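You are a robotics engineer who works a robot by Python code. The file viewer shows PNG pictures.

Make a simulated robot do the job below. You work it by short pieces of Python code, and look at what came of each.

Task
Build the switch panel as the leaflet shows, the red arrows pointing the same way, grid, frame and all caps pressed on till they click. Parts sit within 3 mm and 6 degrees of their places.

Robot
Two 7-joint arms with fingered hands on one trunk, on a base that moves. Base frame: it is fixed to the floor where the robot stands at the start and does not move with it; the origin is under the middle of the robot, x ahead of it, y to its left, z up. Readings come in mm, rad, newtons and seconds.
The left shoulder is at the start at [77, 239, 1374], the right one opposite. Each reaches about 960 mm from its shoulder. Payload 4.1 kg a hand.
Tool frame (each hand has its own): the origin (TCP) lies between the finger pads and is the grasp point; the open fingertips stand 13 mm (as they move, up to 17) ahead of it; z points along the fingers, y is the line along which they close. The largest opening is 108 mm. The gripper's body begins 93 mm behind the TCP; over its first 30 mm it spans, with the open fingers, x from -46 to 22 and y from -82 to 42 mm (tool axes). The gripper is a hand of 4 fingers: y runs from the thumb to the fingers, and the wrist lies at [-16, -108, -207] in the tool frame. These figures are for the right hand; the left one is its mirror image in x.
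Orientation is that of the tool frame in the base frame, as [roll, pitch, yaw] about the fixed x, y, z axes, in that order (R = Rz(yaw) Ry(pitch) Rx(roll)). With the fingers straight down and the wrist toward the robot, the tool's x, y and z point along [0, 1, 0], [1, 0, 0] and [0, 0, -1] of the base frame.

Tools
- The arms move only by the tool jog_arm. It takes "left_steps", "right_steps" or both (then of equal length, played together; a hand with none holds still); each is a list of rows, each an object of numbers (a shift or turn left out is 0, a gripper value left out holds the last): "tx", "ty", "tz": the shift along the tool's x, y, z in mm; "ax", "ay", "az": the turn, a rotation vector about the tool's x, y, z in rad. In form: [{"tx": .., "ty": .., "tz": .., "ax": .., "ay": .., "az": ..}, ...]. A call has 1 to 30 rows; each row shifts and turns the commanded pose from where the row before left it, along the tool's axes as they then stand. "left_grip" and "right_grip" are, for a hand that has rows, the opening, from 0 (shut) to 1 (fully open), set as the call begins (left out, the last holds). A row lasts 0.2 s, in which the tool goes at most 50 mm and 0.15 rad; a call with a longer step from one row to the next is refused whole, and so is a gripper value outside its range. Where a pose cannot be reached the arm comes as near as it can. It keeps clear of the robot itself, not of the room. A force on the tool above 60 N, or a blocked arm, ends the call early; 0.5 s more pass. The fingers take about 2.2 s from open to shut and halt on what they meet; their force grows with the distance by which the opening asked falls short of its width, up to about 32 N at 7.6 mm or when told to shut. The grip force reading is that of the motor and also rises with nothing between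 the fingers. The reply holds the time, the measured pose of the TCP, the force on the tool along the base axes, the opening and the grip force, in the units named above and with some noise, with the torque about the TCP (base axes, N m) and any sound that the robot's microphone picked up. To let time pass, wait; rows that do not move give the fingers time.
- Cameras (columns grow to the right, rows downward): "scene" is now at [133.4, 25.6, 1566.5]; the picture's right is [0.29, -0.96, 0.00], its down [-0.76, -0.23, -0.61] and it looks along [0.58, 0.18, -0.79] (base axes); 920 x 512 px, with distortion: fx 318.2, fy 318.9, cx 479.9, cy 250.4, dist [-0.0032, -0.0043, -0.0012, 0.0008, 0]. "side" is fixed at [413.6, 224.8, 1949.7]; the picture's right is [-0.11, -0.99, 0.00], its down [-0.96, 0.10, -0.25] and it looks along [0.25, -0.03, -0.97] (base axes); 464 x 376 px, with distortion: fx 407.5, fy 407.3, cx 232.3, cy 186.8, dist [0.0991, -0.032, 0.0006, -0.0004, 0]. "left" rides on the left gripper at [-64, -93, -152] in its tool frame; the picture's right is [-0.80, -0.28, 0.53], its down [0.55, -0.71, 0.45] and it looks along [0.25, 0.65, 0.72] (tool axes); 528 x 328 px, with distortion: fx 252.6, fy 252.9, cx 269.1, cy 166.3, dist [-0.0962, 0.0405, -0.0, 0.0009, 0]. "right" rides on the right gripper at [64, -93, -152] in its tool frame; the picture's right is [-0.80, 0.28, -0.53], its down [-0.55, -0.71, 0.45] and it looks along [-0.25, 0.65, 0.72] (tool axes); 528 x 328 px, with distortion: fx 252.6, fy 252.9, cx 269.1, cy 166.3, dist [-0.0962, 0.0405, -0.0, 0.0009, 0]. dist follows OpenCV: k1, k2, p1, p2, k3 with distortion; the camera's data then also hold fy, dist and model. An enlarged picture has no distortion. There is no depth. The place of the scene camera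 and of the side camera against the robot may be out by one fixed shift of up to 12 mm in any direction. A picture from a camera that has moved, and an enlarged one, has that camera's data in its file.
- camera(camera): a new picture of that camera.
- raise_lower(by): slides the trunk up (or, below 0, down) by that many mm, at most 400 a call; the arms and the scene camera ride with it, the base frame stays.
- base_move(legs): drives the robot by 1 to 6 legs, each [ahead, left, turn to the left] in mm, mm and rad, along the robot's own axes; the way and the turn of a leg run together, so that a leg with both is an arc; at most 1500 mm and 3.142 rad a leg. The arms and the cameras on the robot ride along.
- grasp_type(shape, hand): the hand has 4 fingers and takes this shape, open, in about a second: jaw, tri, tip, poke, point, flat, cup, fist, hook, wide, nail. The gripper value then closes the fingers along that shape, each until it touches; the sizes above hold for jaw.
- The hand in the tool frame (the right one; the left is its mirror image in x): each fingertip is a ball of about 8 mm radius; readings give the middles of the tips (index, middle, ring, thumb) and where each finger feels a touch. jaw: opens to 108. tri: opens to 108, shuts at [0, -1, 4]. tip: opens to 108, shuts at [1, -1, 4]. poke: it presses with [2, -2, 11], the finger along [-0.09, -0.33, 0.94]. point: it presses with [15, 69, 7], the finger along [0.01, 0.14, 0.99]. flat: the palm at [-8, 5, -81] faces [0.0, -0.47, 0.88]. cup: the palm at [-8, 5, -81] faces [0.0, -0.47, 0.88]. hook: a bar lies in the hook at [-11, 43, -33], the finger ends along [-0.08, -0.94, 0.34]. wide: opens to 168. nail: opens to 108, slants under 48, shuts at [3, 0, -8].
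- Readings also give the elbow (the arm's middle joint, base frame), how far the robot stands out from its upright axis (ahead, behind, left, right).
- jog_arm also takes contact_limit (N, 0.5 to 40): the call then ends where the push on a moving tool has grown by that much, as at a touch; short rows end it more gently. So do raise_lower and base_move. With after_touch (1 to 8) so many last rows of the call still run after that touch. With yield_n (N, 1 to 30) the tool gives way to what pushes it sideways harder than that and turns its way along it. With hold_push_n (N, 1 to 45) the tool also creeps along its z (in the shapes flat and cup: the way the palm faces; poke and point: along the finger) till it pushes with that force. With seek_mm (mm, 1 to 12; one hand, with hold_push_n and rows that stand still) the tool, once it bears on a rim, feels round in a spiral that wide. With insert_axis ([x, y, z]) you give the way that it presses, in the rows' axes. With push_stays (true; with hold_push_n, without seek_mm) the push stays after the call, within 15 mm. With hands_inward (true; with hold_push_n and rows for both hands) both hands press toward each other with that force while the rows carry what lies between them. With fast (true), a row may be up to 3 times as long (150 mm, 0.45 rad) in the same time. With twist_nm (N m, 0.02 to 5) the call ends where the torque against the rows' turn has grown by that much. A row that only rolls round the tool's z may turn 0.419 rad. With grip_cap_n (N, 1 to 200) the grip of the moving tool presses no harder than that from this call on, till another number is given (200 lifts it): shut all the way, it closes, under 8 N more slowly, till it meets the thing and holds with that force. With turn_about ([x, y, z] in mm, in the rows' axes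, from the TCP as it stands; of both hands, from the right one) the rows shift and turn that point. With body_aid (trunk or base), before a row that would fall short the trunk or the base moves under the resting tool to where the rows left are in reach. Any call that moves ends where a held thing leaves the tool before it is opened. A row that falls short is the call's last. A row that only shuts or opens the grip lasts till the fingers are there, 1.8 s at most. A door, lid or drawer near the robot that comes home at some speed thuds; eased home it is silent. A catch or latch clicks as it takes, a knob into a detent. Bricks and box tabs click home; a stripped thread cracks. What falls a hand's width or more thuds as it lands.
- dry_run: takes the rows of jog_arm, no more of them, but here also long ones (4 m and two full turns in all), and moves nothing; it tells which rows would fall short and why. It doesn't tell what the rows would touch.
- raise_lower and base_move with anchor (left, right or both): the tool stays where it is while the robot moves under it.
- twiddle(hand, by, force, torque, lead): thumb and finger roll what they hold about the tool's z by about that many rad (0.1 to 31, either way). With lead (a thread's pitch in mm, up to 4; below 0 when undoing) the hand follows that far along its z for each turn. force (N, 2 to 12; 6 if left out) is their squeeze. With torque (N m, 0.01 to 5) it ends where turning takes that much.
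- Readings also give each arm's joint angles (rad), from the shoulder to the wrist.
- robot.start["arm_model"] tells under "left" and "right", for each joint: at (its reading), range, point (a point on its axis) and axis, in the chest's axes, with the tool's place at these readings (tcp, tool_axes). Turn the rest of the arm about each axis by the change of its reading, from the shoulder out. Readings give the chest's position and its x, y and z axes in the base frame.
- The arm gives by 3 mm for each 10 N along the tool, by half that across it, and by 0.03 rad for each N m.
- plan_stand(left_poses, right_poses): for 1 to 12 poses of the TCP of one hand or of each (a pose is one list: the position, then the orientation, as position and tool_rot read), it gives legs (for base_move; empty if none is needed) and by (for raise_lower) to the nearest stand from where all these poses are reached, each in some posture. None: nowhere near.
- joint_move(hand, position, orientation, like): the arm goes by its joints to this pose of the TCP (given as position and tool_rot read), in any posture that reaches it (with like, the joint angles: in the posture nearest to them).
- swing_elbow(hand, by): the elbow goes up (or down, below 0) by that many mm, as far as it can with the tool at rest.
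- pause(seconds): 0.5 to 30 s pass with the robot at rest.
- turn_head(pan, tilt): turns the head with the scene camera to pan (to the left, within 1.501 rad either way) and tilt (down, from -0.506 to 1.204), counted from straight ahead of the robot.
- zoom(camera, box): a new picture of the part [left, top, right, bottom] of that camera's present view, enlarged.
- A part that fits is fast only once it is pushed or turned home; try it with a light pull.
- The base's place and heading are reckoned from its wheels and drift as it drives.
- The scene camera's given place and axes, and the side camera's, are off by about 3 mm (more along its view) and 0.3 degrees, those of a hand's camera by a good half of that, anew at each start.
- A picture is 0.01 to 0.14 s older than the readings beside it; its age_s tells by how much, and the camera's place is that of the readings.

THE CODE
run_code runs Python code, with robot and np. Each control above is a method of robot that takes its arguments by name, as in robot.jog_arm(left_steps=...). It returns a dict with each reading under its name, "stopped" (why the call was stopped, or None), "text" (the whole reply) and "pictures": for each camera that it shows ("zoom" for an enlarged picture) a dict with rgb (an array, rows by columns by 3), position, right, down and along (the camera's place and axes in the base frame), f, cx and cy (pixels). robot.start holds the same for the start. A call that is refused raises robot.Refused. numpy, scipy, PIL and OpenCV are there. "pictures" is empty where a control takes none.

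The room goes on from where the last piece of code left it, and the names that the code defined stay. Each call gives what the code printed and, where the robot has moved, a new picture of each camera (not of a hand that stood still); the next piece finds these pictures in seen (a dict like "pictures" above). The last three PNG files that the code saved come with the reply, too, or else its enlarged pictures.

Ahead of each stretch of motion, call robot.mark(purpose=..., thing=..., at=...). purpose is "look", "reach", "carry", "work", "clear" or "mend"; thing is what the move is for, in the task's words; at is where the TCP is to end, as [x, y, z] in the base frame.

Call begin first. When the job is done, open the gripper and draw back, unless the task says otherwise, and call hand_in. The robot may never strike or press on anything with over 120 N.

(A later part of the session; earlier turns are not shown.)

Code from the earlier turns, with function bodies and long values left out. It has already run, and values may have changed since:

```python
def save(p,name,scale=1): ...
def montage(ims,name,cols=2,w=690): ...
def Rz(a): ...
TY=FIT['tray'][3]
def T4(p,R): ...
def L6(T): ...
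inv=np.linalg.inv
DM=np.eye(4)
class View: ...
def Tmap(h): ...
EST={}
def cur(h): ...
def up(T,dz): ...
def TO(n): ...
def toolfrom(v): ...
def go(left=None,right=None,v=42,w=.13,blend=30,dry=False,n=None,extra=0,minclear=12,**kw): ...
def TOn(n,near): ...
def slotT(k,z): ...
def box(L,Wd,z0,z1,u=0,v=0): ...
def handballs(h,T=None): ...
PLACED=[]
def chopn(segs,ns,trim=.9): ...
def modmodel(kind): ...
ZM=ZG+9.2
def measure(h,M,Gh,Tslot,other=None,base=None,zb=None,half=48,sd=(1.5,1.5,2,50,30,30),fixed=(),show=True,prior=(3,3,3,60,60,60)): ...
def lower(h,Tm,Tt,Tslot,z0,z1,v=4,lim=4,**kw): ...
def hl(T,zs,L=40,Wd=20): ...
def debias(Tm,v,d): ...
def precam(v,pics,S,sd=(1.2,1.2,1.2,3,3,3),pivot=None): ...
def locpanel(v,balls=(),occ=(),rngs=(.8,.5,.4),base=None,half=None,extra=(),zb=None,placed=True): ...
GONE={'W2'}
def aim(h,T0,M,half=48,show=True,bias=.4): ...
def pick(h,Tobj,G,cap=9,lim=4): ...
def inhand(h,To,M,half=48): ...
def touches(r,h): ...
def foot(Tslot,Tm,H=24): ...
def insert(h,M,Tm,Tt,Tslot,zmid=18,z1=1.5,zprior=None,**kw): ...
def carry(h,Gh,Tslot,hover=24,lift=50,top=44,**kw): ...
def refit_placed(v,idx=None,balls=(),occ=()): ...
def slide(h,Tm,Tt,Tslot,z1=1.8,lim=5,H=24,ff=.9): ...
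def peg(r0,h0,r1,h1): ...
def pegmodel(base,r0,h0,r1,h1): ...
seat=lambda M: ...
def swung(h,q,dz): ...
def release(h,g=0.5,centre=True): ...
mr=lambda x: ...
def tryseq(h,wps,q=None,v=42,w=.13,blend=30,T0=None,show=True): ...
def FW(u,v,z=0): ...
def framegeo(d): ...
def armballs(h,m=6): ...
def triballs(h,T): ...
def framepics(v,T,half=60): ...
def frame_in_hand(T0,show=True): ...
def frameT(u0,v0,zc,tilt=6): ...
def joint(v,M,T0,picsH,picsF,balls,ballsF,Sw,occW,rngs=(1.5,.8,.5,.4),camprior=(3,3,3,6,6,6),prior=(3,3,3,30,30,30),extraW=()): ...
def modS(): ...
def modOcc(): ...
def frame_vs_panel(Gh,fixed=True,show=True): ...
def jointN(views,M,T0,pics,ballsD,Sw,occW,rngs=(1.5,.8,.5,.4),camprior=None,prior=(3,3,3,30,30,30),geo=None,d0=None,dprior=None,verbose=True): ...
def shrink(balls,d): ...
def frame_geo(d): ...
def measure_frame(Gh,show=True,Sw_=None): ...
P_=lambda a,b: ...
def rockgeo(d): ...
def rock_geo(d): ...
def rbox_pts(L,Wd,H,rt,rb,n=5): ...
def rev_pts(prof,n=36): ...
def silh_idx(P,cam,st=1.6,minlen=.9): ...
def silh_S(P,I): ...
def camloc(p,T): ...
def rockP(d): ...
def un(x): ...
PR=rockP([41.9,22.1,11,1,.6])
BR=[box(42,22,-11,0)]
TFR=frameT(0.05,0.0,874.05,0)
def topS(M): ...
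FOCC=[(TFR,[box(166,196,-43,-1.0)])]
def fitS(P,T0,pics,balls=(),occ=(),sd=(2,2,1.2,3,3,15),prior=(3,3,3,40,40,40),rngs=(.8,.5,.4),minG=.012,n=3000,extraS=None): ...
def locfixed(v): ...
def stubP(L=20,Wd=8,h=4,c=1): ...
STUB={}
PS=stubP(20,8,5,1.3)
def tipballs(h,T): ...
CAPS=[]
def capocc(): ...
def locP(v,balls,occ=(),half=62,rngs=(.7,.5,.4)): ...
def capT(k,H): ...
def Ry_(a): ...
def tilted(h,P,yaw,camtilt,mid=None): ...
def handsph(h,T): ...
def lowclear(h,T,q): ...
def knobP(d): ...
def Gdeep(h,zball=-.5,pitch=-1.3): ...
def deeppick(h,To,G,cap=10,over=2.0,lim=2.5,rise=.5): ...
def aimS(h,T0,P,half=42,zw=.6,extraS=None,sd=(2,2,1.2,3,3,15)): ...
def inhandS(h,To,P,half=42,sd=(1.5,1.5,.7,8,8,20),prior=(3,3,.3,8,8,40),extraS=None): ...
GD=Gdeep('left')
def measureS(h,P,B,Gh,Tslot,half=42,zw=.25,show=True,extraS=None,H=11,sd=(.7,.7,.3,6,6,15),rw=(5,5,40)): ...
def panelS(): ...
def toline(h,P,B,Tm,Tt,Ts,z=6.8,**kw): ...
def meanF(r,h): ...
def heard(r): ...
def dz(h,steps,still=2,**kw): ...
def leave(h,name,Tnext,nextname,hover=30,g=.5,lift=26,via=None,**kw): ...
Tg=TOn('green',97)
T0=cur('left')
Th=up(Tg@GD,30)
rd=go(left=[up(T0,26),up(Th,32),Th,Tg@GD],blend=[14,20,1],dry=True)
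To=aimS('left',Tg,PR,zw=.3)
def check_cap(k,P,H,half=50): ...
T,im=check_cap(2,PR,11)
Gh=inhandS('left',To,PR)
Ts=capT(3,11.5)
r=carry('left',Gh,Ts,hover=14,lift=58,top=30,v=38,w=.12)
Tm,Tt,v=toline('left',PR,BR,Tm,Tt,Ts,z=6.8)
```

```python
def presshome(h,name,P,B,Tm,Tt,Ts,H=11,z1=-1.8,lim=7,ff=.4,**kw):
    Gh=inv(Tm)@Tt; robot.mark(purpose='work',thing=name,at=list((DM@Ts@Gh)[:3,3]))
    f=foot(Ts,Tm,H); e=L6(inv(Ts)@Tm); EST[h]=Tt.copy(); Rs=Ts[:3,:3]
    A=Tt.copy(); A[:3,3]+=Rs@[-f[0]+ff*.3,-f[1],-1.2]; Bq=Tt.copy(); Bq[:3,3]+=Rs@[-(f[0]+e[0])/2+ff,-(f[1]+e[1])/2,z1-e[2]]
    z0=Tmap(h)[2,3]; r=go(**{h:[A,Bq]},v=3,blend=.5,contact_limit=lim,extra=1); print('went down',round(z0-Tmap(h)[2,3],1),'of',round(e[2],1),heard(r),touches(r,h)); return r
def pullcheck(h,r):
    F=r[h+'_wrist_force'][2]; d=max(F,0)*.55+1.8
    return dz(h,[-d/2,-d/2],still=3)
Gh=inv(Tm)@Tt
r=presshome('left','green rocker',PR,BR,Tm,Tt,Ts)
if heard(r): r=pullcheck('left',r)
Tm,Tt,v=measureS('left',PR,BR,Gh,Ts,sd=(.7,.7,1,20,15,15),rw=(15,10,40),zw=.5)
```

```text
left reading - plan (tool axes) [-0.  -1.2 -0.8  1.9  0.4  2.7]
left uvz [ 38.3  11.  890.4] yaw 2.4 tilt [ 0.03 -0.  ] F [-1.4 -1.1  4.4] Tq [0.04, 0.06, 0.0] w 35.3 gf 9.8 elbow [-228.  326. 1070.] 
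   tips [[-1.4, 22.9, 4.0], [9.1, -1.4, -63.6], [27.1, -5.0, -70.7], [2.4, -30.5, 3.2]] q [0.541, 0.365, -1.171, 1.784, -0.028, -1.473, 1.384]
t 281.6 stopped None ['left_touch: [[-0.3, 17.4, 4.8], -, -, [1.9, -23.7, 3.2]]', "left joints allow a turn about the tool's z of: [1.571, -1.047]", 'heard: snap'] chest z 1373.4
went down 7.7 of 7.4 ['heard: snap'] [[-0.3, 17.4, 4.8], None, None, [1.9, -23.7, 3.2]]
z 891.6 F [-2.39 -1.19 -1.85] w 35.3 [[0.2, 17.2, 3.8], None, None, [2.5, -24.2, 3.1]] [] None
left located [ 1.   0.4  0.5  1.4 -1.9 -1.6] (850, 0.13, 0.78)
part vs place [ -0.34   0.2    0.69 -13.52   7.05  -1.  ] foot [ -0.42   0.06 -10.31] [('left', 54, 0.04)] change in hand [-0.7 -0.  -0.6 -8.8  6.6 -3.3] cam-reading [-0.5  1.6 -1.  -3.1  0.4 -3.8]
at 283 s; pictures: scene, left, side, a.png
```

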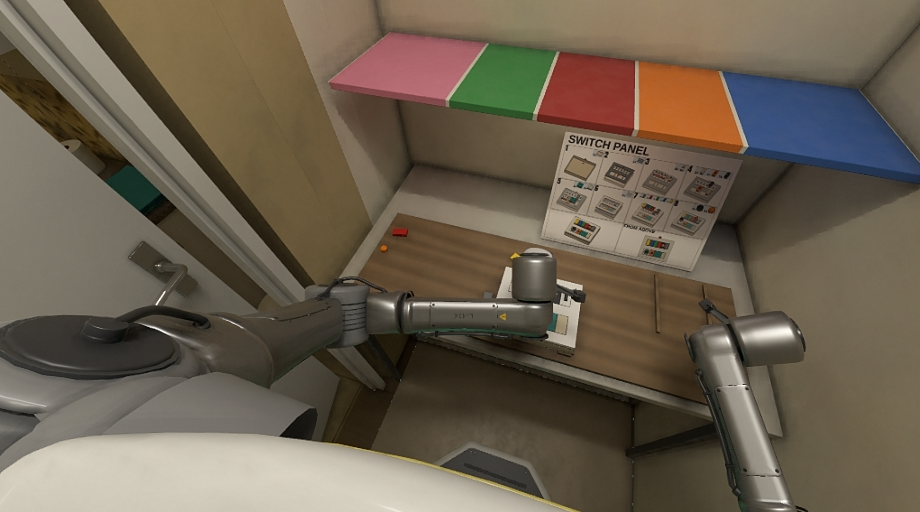

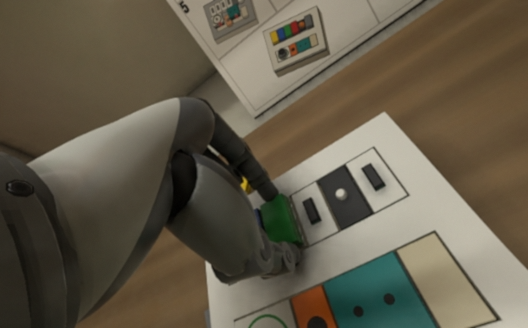

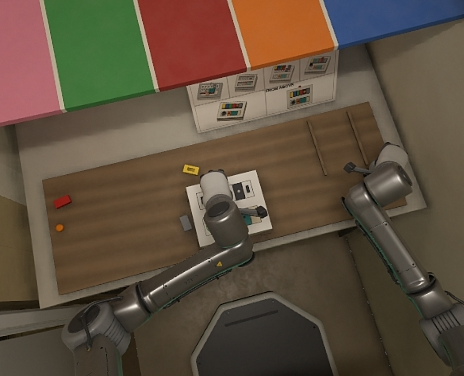

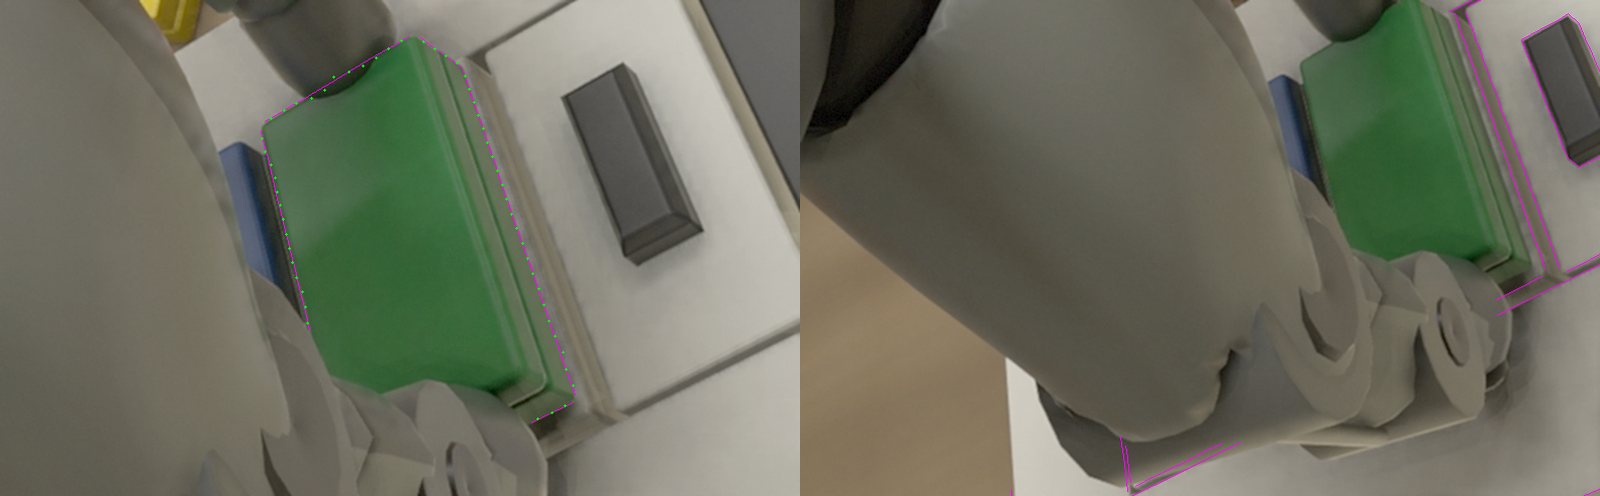

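```python
def capdone(k,P,B,H,i):
    CAPS.append((capT(k,H),P,B))
CAPS.append((capT(3,11.5),PR,BR))
Tr_=TOn('red',103); T0=cur('left'); Th=up(Tr_@GD,30)
rd=go(left=[up(T0,26),up(Th,32),Th,Tr_@GD],blend=[14,20,1],dry=True); assert rd['text'].startswith('every row')
r=leave('left','green rocker',Tr_@GD,'red rocker')
T,im=check_cap(3,PR,11.5); CAPS[-1]=(T,PR,BR); STUB.pop(3); PLACED[2]=(T4(np.append(T[:2,3],ZM),PLACED[2][0][:3,:3]),PLACED[2][1]); montage(im,'a.png',2,700)
To=aimS('left',Tr_,PR,zw=.3)
```

```text
18 rows; clear {'-err': 0, 'leftwall': 54, 'shelf': 51} {'left': ([0.64, 0.34, -0.39, 0.85, -0.02, -1.7, 2.07], [-181.0, 323.0, 1105.0])} 
left uvz [ 37.2  12.8 894.4] yaw 2.4 tilt [ 0.03 -0.  ] F [0.5 0.  0.4] Tq [0.02, 0.03, 0.01] w 55.1 gf 0.1 elbow [-229.  328. 1068.] 
   tips [[0.1, 34.8, 5.2], [9.6, -4.8, -51.0], [27.1, -6.9, -59.2], [4.1, -35.2, 3.1]] q [0.539, 0.367, -1.168, 1.799, -0.028, -1.487, 1.381]
t 284.5 stopped None ["left joints allow a turn about the tool's z of: [1.571, -1.047]"] chest z 1374.2
17 rows; clear {'-err': 0, 'leftwall': 54, 'shelf': 46} {'left': ([0.63, 0.36, -0.37, 0.96, -0.03, -1.79, 2.04], [-184.0, 333.0, 1105.0])} 
left reading - plan (tool axes) [ 0.7  1.1 -0.7 -4.6  0.2  2.8]
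left uvz [137.7 436.7 875.9] yaw 104.9 tilt [-0.01  0.03] F [ 0.2 -0.7 -0.4] Tq [0.02, 0.02, -0.03] w 55.1 gf 0.0 elbow [-192.  353. 1106.] 
   tips [[0.1, 34.8, 5.2], [9.6, -4.8, -51.0], [27.1, -6.9, -59.2], [4.1, -35.2, 3.1]] q [0.623, 0.419, -0.464, 1.023, 0.065, -1.82, 2.094]
t 288.8 stopped None ["left joints allow a turn about the tool's z of: [2.269, -0.524]"] chest z 1372.9
scene [-0.3 -0.4 -1.  -0.9 -0.2 -1.4] (576, 0.06, 0.99)
side [-0.4  0.1 -1.1  0.3  0.  -1.8] (521, 0.05, 1.0)
3 cap vs place [ -0.46  -0.39   0.39 -14.54  -4.71  -0.75] [('scene', 73, 0.09), ('side', 77, 0.09)]
seen - map [-0.1   0.02 -0.43  0.22  0.15 -0.7 ] [('left', 66, 0.04)] cam-reading [-1.6 -1.   0.5 -1.1 -1.1 -0.7]
at 289 s; pictures: scene, left, side, a.png, c.png
```

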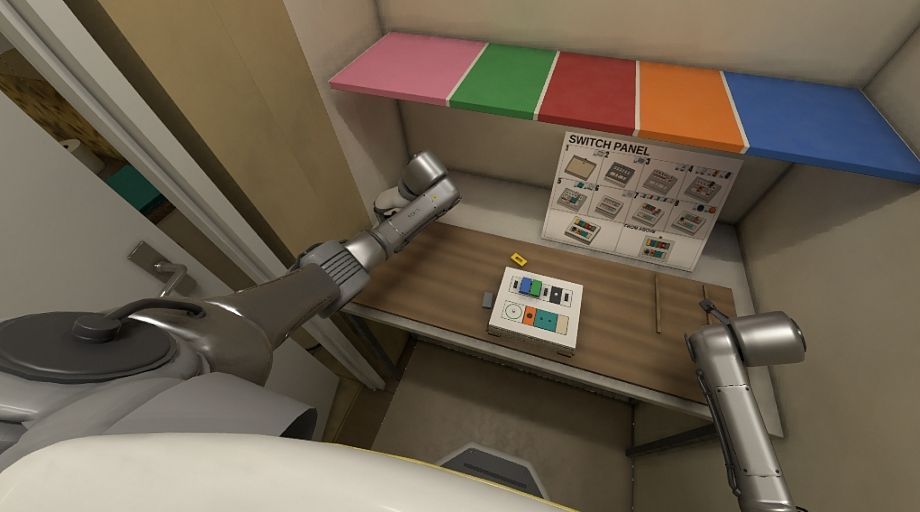

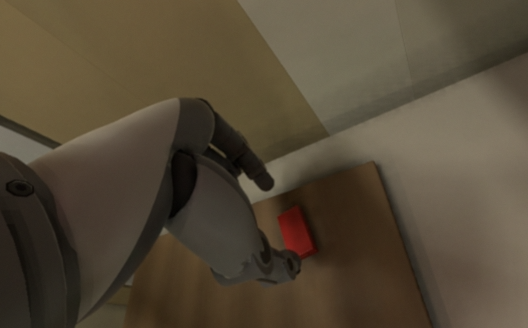

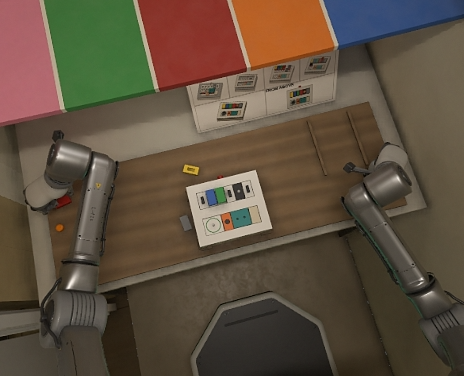

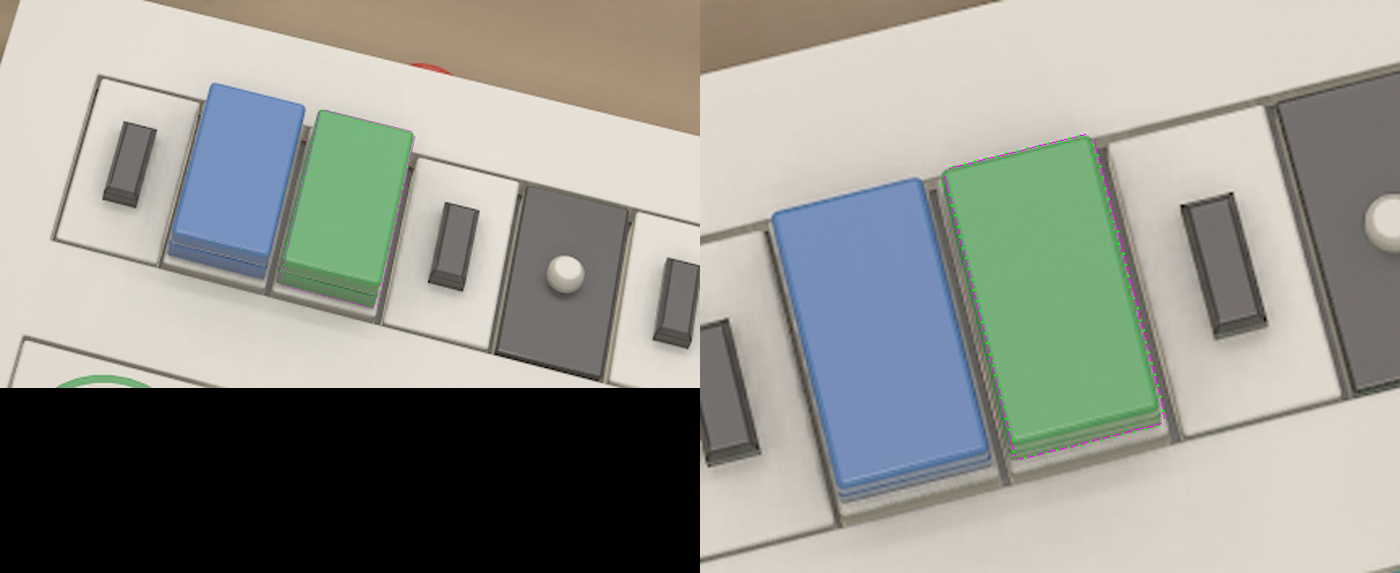

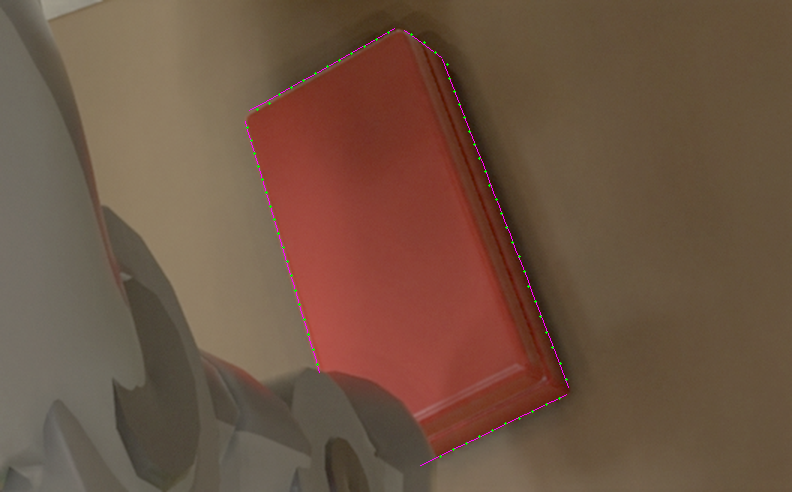

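```python
def refresh_stub(k):
    vs=View('scene'); vd=View('side'); b=locfixed(vs); locfixed(vd)
    T,st,im=fitS(PS,STUB[k],[vs.z(STUB[k][:3,3],50),vd.z(STUB[k][:3,3],50)],balls=b,occ=capocc(),sd=(.5,.5,.01,.1,.1,6),prior=(2,2,.01,.1,.1,20),minG=.03); print('stub',k,L6(inv(slotT(k,ZM))@T).round(2),st)
    if sum(s[1] for s in st)>25: STUB[k]=T; i=[1,2,3,4,6].index(k); PLACED[i]=(T,PLACED[i][1])
for k in (4,6,1): refresh_stub(k)
r=deeppick('left',To,GD,rise=.3)
Gh=inhandS('left',To,PR)
```

```text
scene [-0.3 -0.4 -1.  -0.9 -0.2 -1.4] (576, 0.05, 0.99)
side [-0.2  0.3 -1.1  0.5 -0.2 -1.8] (521, 0.06, 1.0)
stub 4 [-0.09  0.18 -0.    0.02  0.02 -0.18] [('scene', 34, 0.12), ('side', 34, 0.08)]
scene [-0.4 -0.4 -1.  -1.  -0.1 -1.4] (576, 0.05, 0.99)
side [-0.2  0.2 -1.1  0.4 -0.2 -1.8] (521, 0.05, 1.0)
stub 6 [ 0.03 -0.09 -0.   -0.02  0.03  0.  ] [('scene', 34, 0.11), ('side', 35, 0.06)]
scene [-0.3 -0.4 -1.  -0.9 -0.2 -1.4] (576, 0.06, 0.99)
side [-0.3  0.1 -1.1  0.3 -0.1 -1.7] (520, 0.05, 1.0)
stub 1 [-0.12  0.1   0.01 -0.09  0.03 -1.88] [('scene', 34, 0.09), ('side', 34, 0.05)]
left uvz [137.2 433.5 845.6] yaw 105.2 tilt [-0.    0.02] F [ 0.1 -0.2  1.3] Tq [-0.03, 0.0, 0.06] w 55.4 gf 0.0 elbow [-188.  342. 1102.] 
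   tips [[0.1, 34.8, 5.2], [9.6, -4.8, -51.0], [27.1, -6.9, -59.2], [4.1, -35.2, 3.1]] q [0.63, 0.389, -0.475, 0.925, 0.068, -1.74, 2.121]
t 291.0 stopped stopped in row 6 (left hand): the force on the tool changed by as much as was asked; the commanded pose now lies on the row's line, as far along as the tool got ['left_touch: [-, -, -, [0.2, -39.4, 12.9]]', "left joints allow a turn about the tool's z of: [2.269, -0.524]", "stopped in row 6 (left hand): the force on the tool changed by as much as was asked; the commanded pose now lies on the row's line, as far along as the tool got"] chest z 1372.9
touched 845.6 [None, None, None, [0.2, -39.4, 12.9]]
left uvz [137.2 433.5 845.6] yaw 105.3 tilt [-0.    0.02] F [ 0.2 -1.3  1.6] Tq [-0.03, 0.02, -0.02] w 38.0 gf 10.3 elbow [-188.  340. 1105.] 
   tips [[-0.9, 23.1, 4.1], [10.4, -4.3, -54.6], [26.4, -7.2, -64.0], [2.5, -30.1, 2.8]] q [0.63, 0.389, -0.475, 0.925, 0.068, -1.74, 2.121]
t 292.5 stopped None ['left_touch: [[-0.3, 18.1, 3.4], -, -, [1.8, -25.1, 3.9]]', "left joints allow a turn about the tool's z of: [2.269, -0.524]"] chest z 1372.9
moved by the grip [ -2.1  -0.4  -0.1   2.4  -4.1 -16. ] part in tool [ 1.56 -2.51  5.04] [('left', 53, 0.04)]
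at 292 s; pictures: scene, left, side, b.png
```

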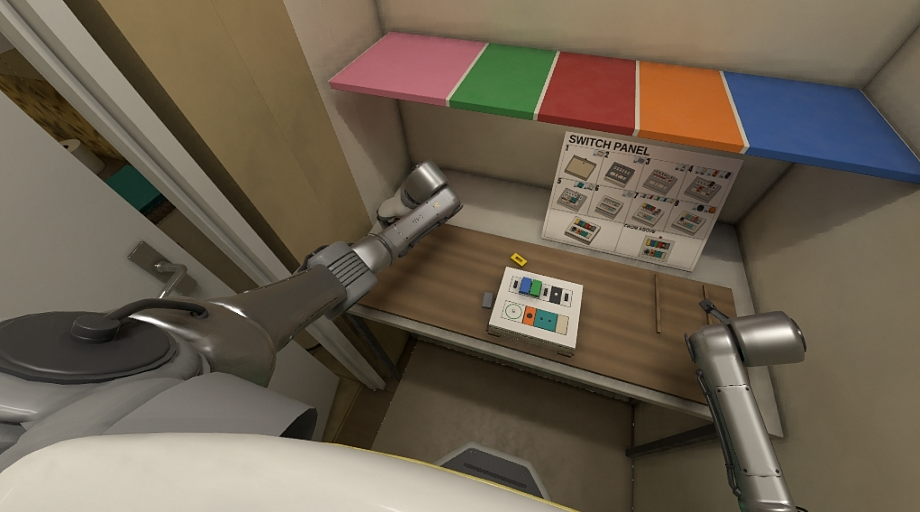

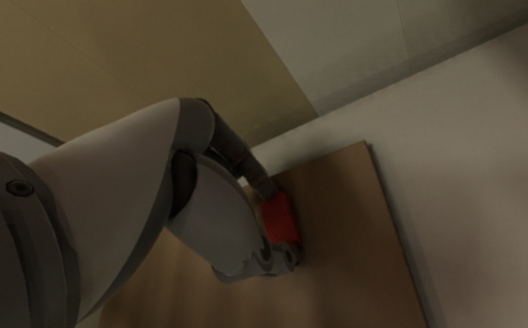

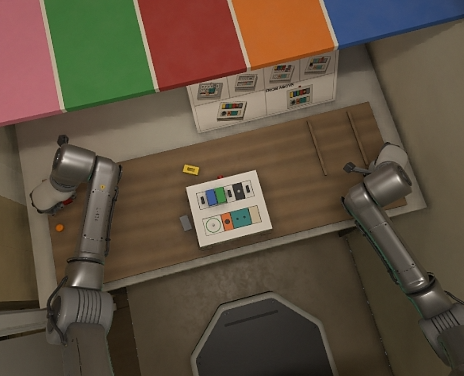

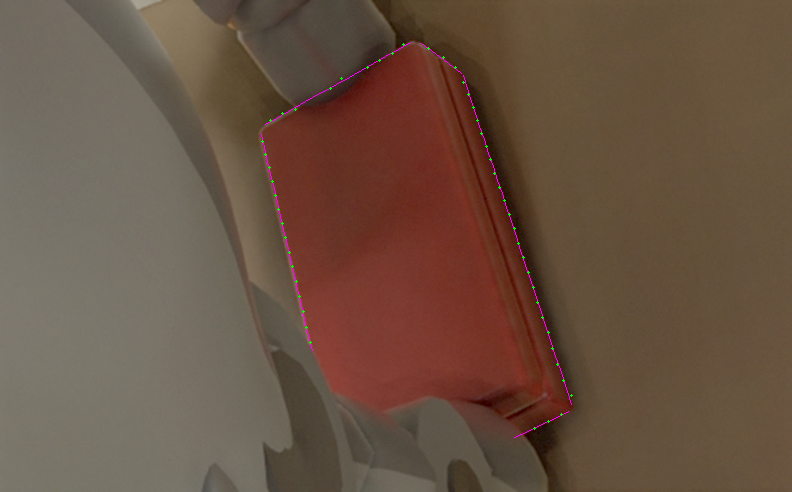

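```python
def place_cap(h,name,k,P,B,Gh,Ts,H=11,ff=(2.6,1,0),hover=14,lift=58,top=30,zline=6.8,kwm={},**kw):
    robot.mark(purpose='carry',thing=name,at=list((DM@Ts@Gh)[:3,3]))
    r=carry(h,Gh,T4(Rz(TY)@np.array(ff,float),np.eye(3))@Ts,hover=hover,lift=lift,top=top,**kw); print(touches(r,h))
    assert not r['stopped']
    Tm,Tt,v=measureS(h,P,B,Gh,Ts,H=H,**kwm)
    assert np.abs(L6(inv(Ts)@Tm)[:2]).max()<5
    return toline(h,P,B,Tm,Tt,Ts,z=zline,H=H,**kwm)
Ts=capT(4,11.5); GONE.add('red')
Tm,Tt,v=place_cap('left','red rocker',4,PR,BR,Gh,Ts,v=38,w=.12); Gh=inv(Tm)@Tt
assert np.abs(foot(Ts,Tm,11)[:2]).max()<1.3
r=presshome('left','red rocker',PR,BR,Tm,Tt,Ts,ff=.1)
if heard(r): r=pullcheck('left',r)
Tm,Tt,v=measureS('left',PR,BR,Gh,Ts,sd=(.7,.7,1,20,15,15),rw=(15,10,40),zw=.5)
```

```text
19 rows; clear {'-err': 0, 'leftwall': 56, 'shelf': 53} {'left': ([0.5, 0.23, -1.06, 1.73, -0.08, -1.53, 1.27], [-241.0, 282.0, 1049.0])} 
left reading - plan (tool axes) [ 1.3 -6.2  1.   1.8  0.3  3.6]
left uvz [ 34.8 -11.7 904. ] yaw 3.6 tilt [ 0.01 -0.  ] F [-1.4  0.3 -0.1] Tq [0.03, 0.04, 0.01] w 37.2 gf 10.2 elbow [-227.  299. 1060.] 
   tips [[-0.9, 23.1, 4.1], [9.8, -1.9, -64.0], [27.3, -5.1, -70.9], [2.5, -30.1, 2.8]] q [0.546, 0.293, -1.14, 1.777, -0.03, -1.546, 1.365]
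t 297.7 stopped None ['left_touch: [[-1.6, 17.7, 4.6], -, -, [2.2, -24.0, 3.3]]', "left joints allow a turn about the tool's z of: [4.538, -0.873]"] chest z 1371.8
[[-1.6, 17.7, 4.6], None, None, [2.2, -24.0, 3.3]]
left located [-0.1  0.7 -0.2  4.  -0.9 -4.4] (644, 0.11, 0.88)
part vs place [-1.61  0.6  12.89 -7.37  4.75 -9.15] foot [-1.66  0.52  1.89] [('left', 56, 0.04)] change in hand [ 0.1 -0.5 -0.  -2.7  4.4 -6.6] cam-reading [-1.   1.9 -0.  -1.1 -5.  -1.1]
left reading - plan (tool axes) [-0.5 -1.   0.1  2.3  5.9  2.3]
left uvz [ 37.4 -13.7 897.8] yaw 4.1 tilt [0.02 0.01] F [-1.1 -0.3  0.3] Tq [0.03, -0.02, -0.03] w 37.2 gf 9.8 elbow [-225.  302. 1062.] 
   tips [[-0.9, 23.1, 4.1], [9.8, -1.9, -64.0], [27.3, -5.1, -70.9], [2.5, -30.1, 2.8]] q [0.555, 0.288, -1.159, 1.749, -0.037, -1.541, 1.384]
t 299.2 stopped None ['left_touch: [[0.3, 17.8, 4.1], -, -, [2.0, -23.6, 2.9]]', "left joints allow a turn about the tool's z of: [1.571, -0.873]"] chest z 1373.5
left located [ 0.8 -1.   0.5 -2.  -0.3 -1. ] (294, 0.07, 0.87)
part vs place [ 0.46  0.02  7.7   5.96  5.55 10.89] foot [ 0.4   0.09 -3.3 ] [('left', 56, 0.04)] change in hand [ 0.   0.2  0.2 -1.5  0.4 10.3] cam-reading [ 0.2  1.4 -0.8  2.3  1.9 -2.8]
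left reading - plan (tool axes) [ 0.6 -2.2 -2.1 -2.3 -1.9  2.8]
left uvz [ 36.2 -13.  891.2] yaw 4.1 tilt [0.02 0.01] F [-0.3  1.5  3.6] Tq [0.04, -0.02, -0.01] w 37.7 gf 10.1 elbow [-224.  299. 1060.] 
   tips [[-0.9, 23.1, 4.1], [9.8, -1.9, -64.0], [27.3, -5.1, -70.9], [2.5, -30.1, 2.8]] q [0.548, 0.286, -1.164, 1.73, -0.045, -1.52, 1.389]
t 300.9 stopped None ['left_touch: [[-0.4, 18.2, 4.3], -, -, [2.1, -24.9, 3.3]]', "left joints allow a turn about the tool's z of: [1.571, -1.047]", 'heard: snap'] chest z 1373.5
went down 6.6 of 7.7 ['heard: snap'] [[-0.4, 18.2, 4.3], None, None, [2.1, -24.9, 3.3]]
z 891.7 F [ 0.31 -0.09 -4.08] w 37.2 [[0.2, 18.3, 4.2], None, None, [1.8, -24.2, 2.8]] [] None
left located [ 0.5 -0.6  1.   3.2 -3.1 -3.9] (623, 0.13, 0.81)
part vs place [ 0.27  0.01  1.13  0.07  8.51 10.65] foot [ 0.17  0.01 -9.87] [('left', 52, 0.03)] change in hand [-0.5 -0.3  0.  -5.9  7.4 -0.2] cam-reading [-1.   2.1 -0.4 -2.1  1.6 -2.7]
at 302 s; pictures: scene, left, side, a.png
```

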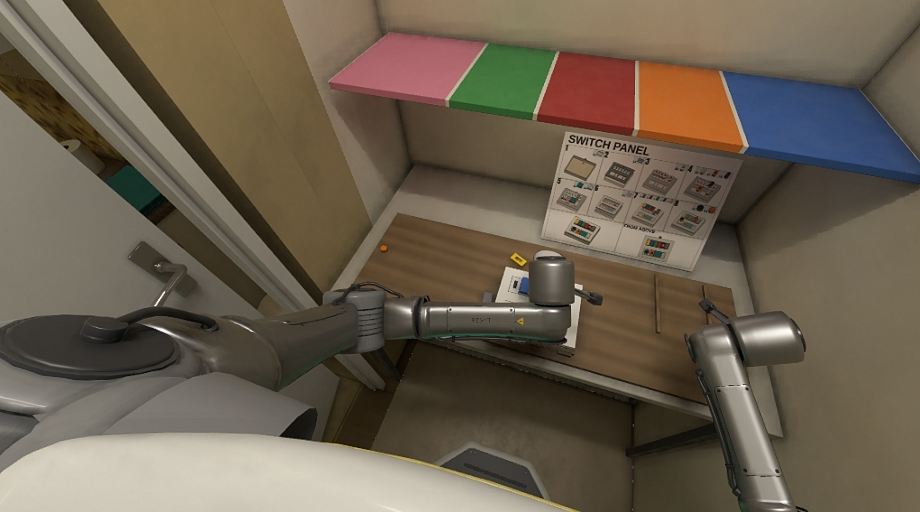

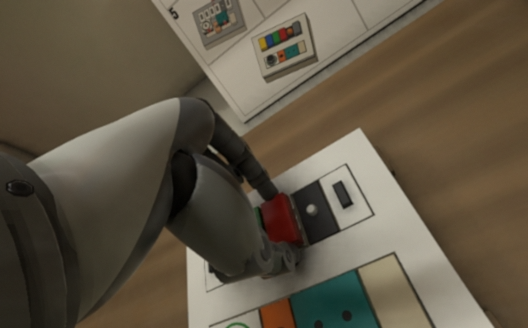

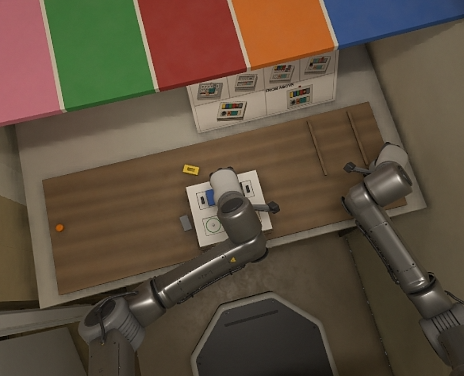

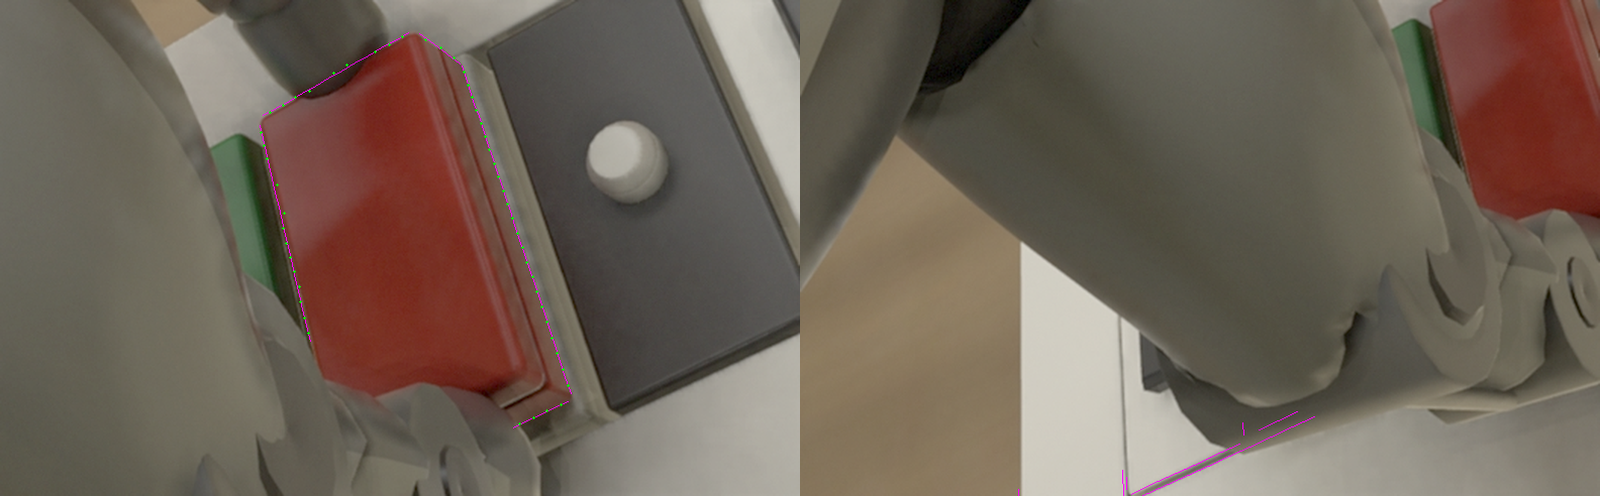

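```python
CAPS.append((capT(4,11.5),PR,BR)); STUB4=STUB[4]
Tgr=TOn('grey',7)
r=leave('left','red rocker',T4(Rz(TY)@[0,1.5,0],np.eye(3))@Tgr@GD,'grey rocker',hover=34,v=30)
T,im=check_cap(4,PR,11.5); CAPS[-1]=(T,PR,BR); STUB.pop(4); PLACED[3]=(T4(np.append(T[:2,3],ZM),PLACED[3][0][:3,:3]),PLACED[3][1]); montage(im,'a.png',2,700)
v=View('left'); Tt=toolfrom(v); locP(v,handballs('left',Tt)); Tt=toolfrom(v)
T,st,im=fitS(PR,Tgr,[v.z(Tgr[:3,3]-[0,0,5],42)],balls=tipballs('left',Tt),occ=FOCC,sd=(2,2,1.2,3,3,15),prior=(3,3,.3,2,2,30)); print(L6(inv(Tgr)@T),st,L6(inv(Tmap('left'))@Tt)); save(im[0],'c.png')
```

```text
left uvz [ 34.1 -12.3 894.5] yaw 4.1 tilt [0.02 0.01] F [-0.2  1.  -0.3] Tq [0.01, -0.02, 0.03] w 55.8 gf 0.1 elbow [-224.  299. 1060.] 
   tips [[-0.8, 35.6, 3.8], [9.3, -4.8, -50.5], [27.7, -6.8, -59.5], [2.7, -36.2, 2.9]] q [0.546, 0.286, -1.159, 1.745, -0.045, -1.534, 1.384]
t 305.2 stopped None ["left joints allow a turn about the tool's z of: [1.571, -1.047]"] chest z 1373.2
9 rows; clear {'-err': 0} {'left': ([0.32, 0.53, -1.05, 1.96, -0.12, -1.48, 1.37], [-305.0, 398.0, 1056.0])} 
left reading - plan (tool axes) [-0.1  1.   0.8  4.4  0.8  1.4]
left uvz [ -2.4 123.1 878.5] yaw 9.9 tilt [0.02 0.  ] F [ 0.5 -0.4 -0.4] Tq [-0.04, 0.0, 0.03] w 55.9 gf 0.1 elbow [-299.  403. 1059.] 
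   tips [[-0.8, 35.6, 3.8], [9.3, -4.2, -51.6], [27.7, -6.8, -59.5], [2.7, -36.2, 2.9]] q [0.344, 0.552, -1.08, 1.967, -0.101, -1.48, 1.405]
t 307.3 stopped None ["left joints allow a turn about the tool's z of: [1.92, -1.222]"] chest z 1374.5
scene [-0.2  0.2 -1.1 -0.1 -0.1 -1.1] (402, 0.05, 1.0)
side [-0.2  0.3 -0.9  0.5 -0.2 -1.7] (439, 0.07, 1.0)
4 cap vs place [-0.02  0.18  0.26 -2.14 -6.01  9.18] [('scene', 74, 0.05), ('side', 77, 0.05)]
left located [ 0.6 -0.8  0.8 -1.1  0.4  0.3] (678, 0.07, 0.89)
[-0.28  0.03 -0.3   0.02  0.43 -4.1 ] [('left', 45, 0.04)] [-1.64  0.83 -0.33  1.88 -1.83 -0.49]
at 307 s; pictures: scene, left, side, a.png, c.png
```

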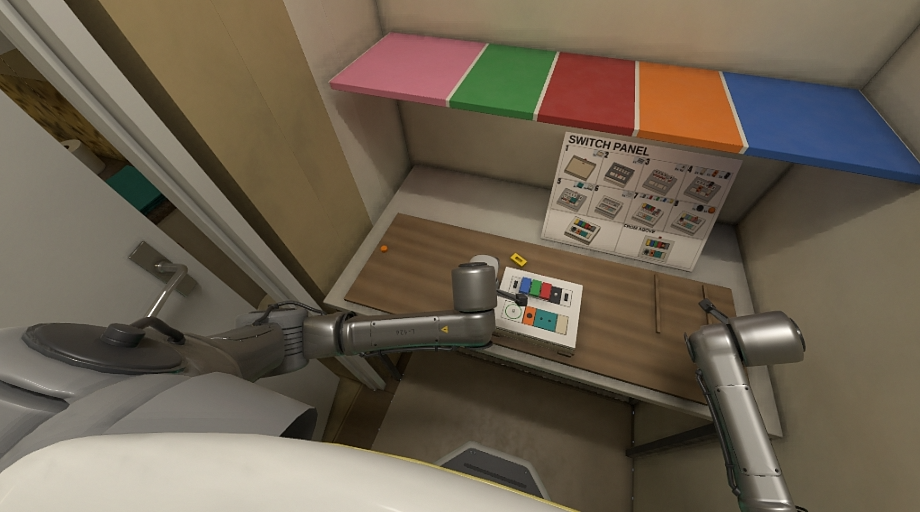

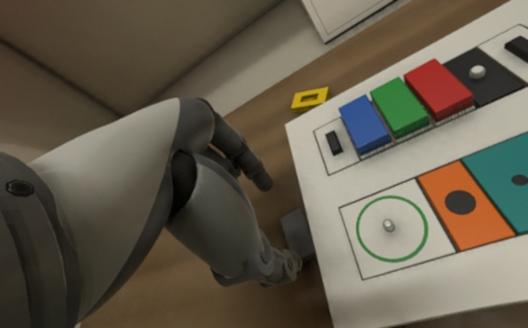

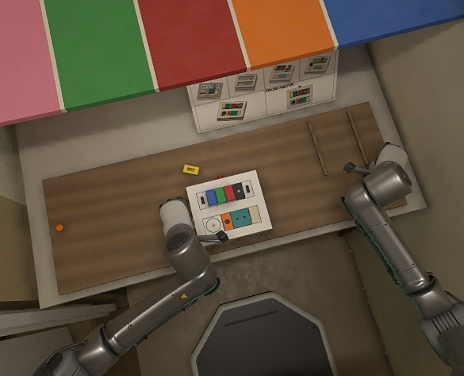

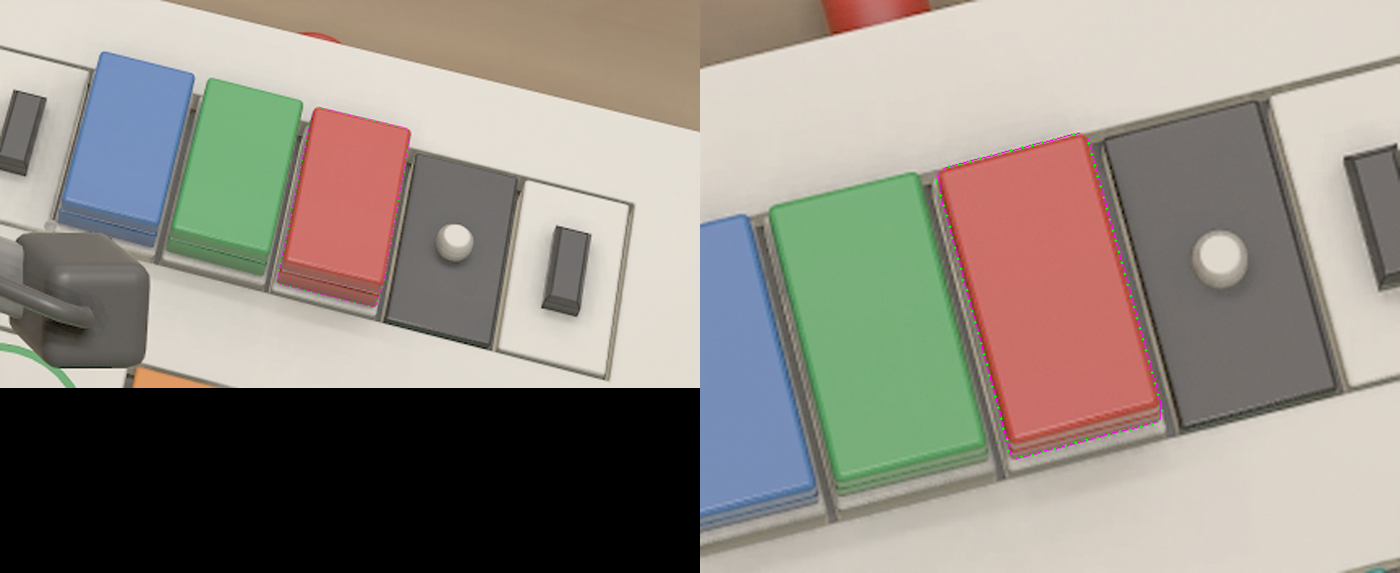

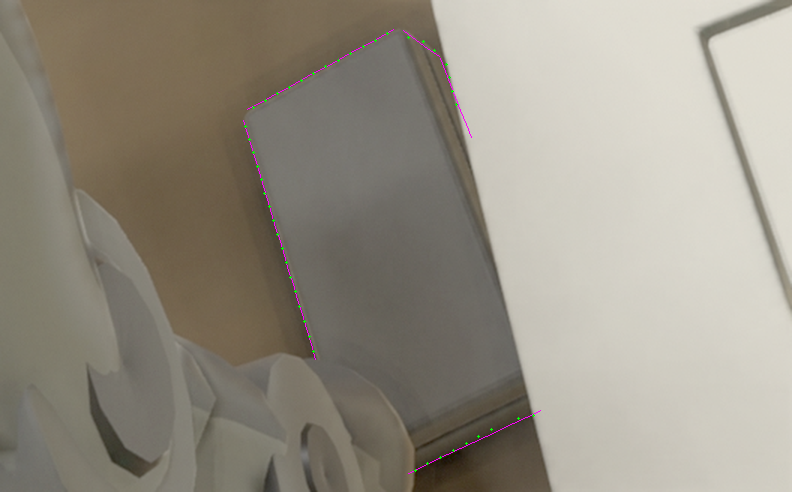

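```python
EST['left']=Tt; To=Tgr.copy()
r=deeppick('left',T4(Rz(TY)@[0.3,.3,0],np.eye(3))@To,GD,rise=.3)
v=View('left'); Tt=toolfrom(v); locP(v,handballs('left',Tt)); Tt=toolfrom(v)
FO2=[(TFR,[box(168,198,-43,0.3)])]
T,st,im=fitS(PR,To,[v.z(To[:3,3]-[0,0,5],42)],balls=tipballs('left',Tt),occ=FO2,sd=(1.5,1.5,.3,5,5,20),prior=(3,3,.2,4,4,40)); print(L6(inv(To)@T),st,'part in tool',(inv(Tt)@T)[:3,3]); save(im[0],'c.png'); Gh=inv(T)@Tt; EST['left']=Tt
```

```text
left uvz [ -3.7 122.6 846.7] yaw 9.8 tilt [0.02 0.01] F [ 0.1  0.4 -0.6] Tq [0.01, 0.02, 0.03] w 55.9 gf 0.0 elbow [-307.  401. 1057.] 
   tips [[-0.8, 35.6, 3.8], [9.3, -4.2, -51.6], [27.7, -6.8, -59.5], [2.9, -35.4, 3.5]] q [0.323, 0.539, -1.107, 1.883, -0.147, -1.401, 1.436]
t 309.6 stopped stopped in row 7 (left hand): the force on the tool changed by as much as was asked; the commanded pose now lies on the row's line, as far along as the tool got ["left joints allow a turn about the tool's z of: [1.92, -1.222]", "stopped in row 7 (left hand): the force on the tool changed by as much as was asked; the commanded pose now lies on the row's line, as far along as the tool got"] chest z 1373.6
touched 846.7 None
left uvz [ -3.9 122.7 846.7] yaw 9.8 tilt [0.02 0.01] F [-0.7 -0.4  0.7] Tq [-0.05, 0.01, -0.02] w 37.6 gf 9.5 elbow [-307.  401. 1057.] 
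   tips [[-0.6, 24.9, 4.1], [9.2, -4.1, -57.8], [26.6, -6.5, -66.2], [1.9, -27.7, 2.9]] q [0.323, 0.539, -1.107, 1.883, -0.148, -1.401, 1.438]
t 311.5 stopped None ['left_touch: [[-0.5, 20.4, 3.8], -, -, [2.1, -21.7, 2.7]]', "left joints allow a turn about the tool's z of: [1.92, -1.222]"] chest z 1373.7
left located [ 0.3 -0.  -0.6 -2.4  0.9 -0.5] (518, 0.06, 0.92)
[  0.94  -0.89   0.     0.03   0.02 -14.84] [('left', 25, 0.01)] part in tool [-0.16 -1.57  4.38]
at 312 s; pictures: scene, left, side, c.png
```

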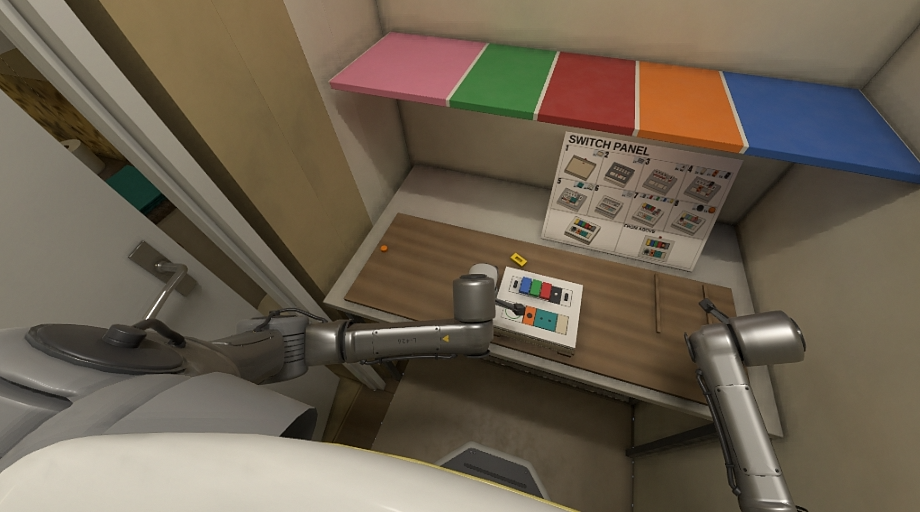

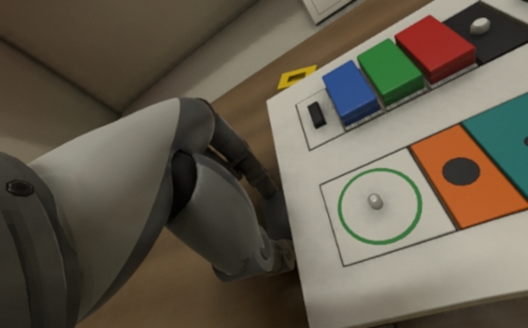

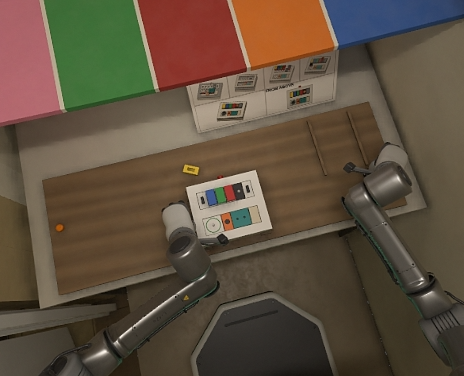

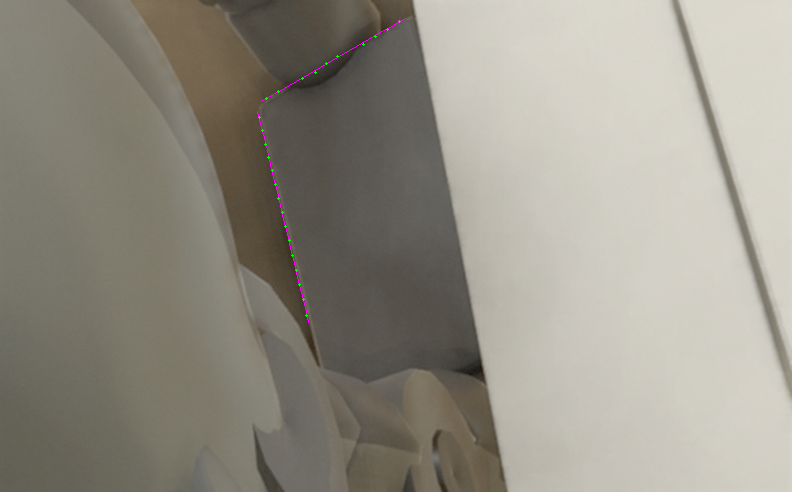

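```python
Ts=capT(6,11.5); GONE.add('grey')
Tm,Tt,v=place_cap('left','grey rocker',6,PR,BR,Gh,Ts,ff=(1,.5,0),lift=74,top=32,hover=12,v=32,w=.1); Gh=inv(Tm)@Tt
```

```text
11 rows; clear {'-err': 0} {'left': ([0.57, 0.16, -1.14, 1.64, -0.08, -1.53, 1.36], [-223.0, 248.0, 1058.0])} 
left reading - plan (tool axes) [ 0.2 -1.9 -1.1  0.9  7.9 -1.7]
left uvz [ 36.5 -61.7 903.4] yaw 3.5 tilt [0.02 0.01] F [ 0.1 -0.4 -0.6] Tq [0.01, 0.0, -0.03] w 37.4 gf 10.4 elbow [-217.  254. 1062.] 
   tips [[-0.6, 24.9, 4.1], [9.4, -2.7, -63.1], [26.3, -5.1, -70.9], [1.9, -27.7, 2.9]] q [0.588, 0.176, -1.171, 1.662, -0.059, -1.562, 1.389]
t 314.1 stopped None ['left_touch: [[-0.5, 20.3, 3.5], -, -, [1.8, -22.7, 3.8]]', "left joints allow a turn about the tool's z of: [4.538, -0.873]"] chest z 1373.4
[[-0.5, 20.3, 3.5], None, None, [1.8, -22.7, 3.8]]
left located [ 2.   0.3 -0.   1.  -2.5  0.8] (172, 0.06, 0.92)
part vs place [ 1.23 -1.05 13.01  8.87  3.46 12.6 ] foot [ 1.2  -0.95  2.01] [('left', 50, 0.05)] change in hand [ 0.3 -0.2 -0.3 -0.7  4.1  7.9] cam-reading [-1.6  1.8 -0.3 -2.1  1.8 -2.8]
left reading - plan (tool axes) [ 1.8  0.9 -0.2 -5.9 -5.6 -1.9]
left uvz [ 37.9 -60.2 897.7] yaw 3.1 tilt [ 0.04 -0.01] F [-0.2  0.8 -0.1] Tq [0.02, 0.01, 0.04] w 37.4 gf 9.4 elbow [-219.  258. 1060.] 
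   tips [[-0.6, 24.9, 4.1], [9.4, -2.7, -63.1], [26.3, -5.1, -70.9], [1.9, -27.7, 2.9]] q [0.576, 0.187, -1.178, 1.66, -0.077, -1.527, 1.396]
t 315.2 stopped None ['left_touch: [[0.0, 20.3, 4.1], -, -, [2.0, -21.6, 3.1]]', "left joints allow a turn about the tool's z of: [1.571, -0.873]"] chest z 1373.4
left located [ 0.8  0.5  0.9 -0.9 -5.3  0.1] (164, 0.06, 0.83)
part vs place [ 1.01  0.18  6.39 -3.08 -4.73  3.38] foot [ 1.06  0.15 -4.61] [('left', 52, 0.05)] change in hand [ 0.1  0.  -0.1 -0.9  3.1 -0.4] cam-reading [-1.6 -0.   0.5 -1.8  3.1 -1.9]
at 315 s; pictures: scene, left, side, a.png
```

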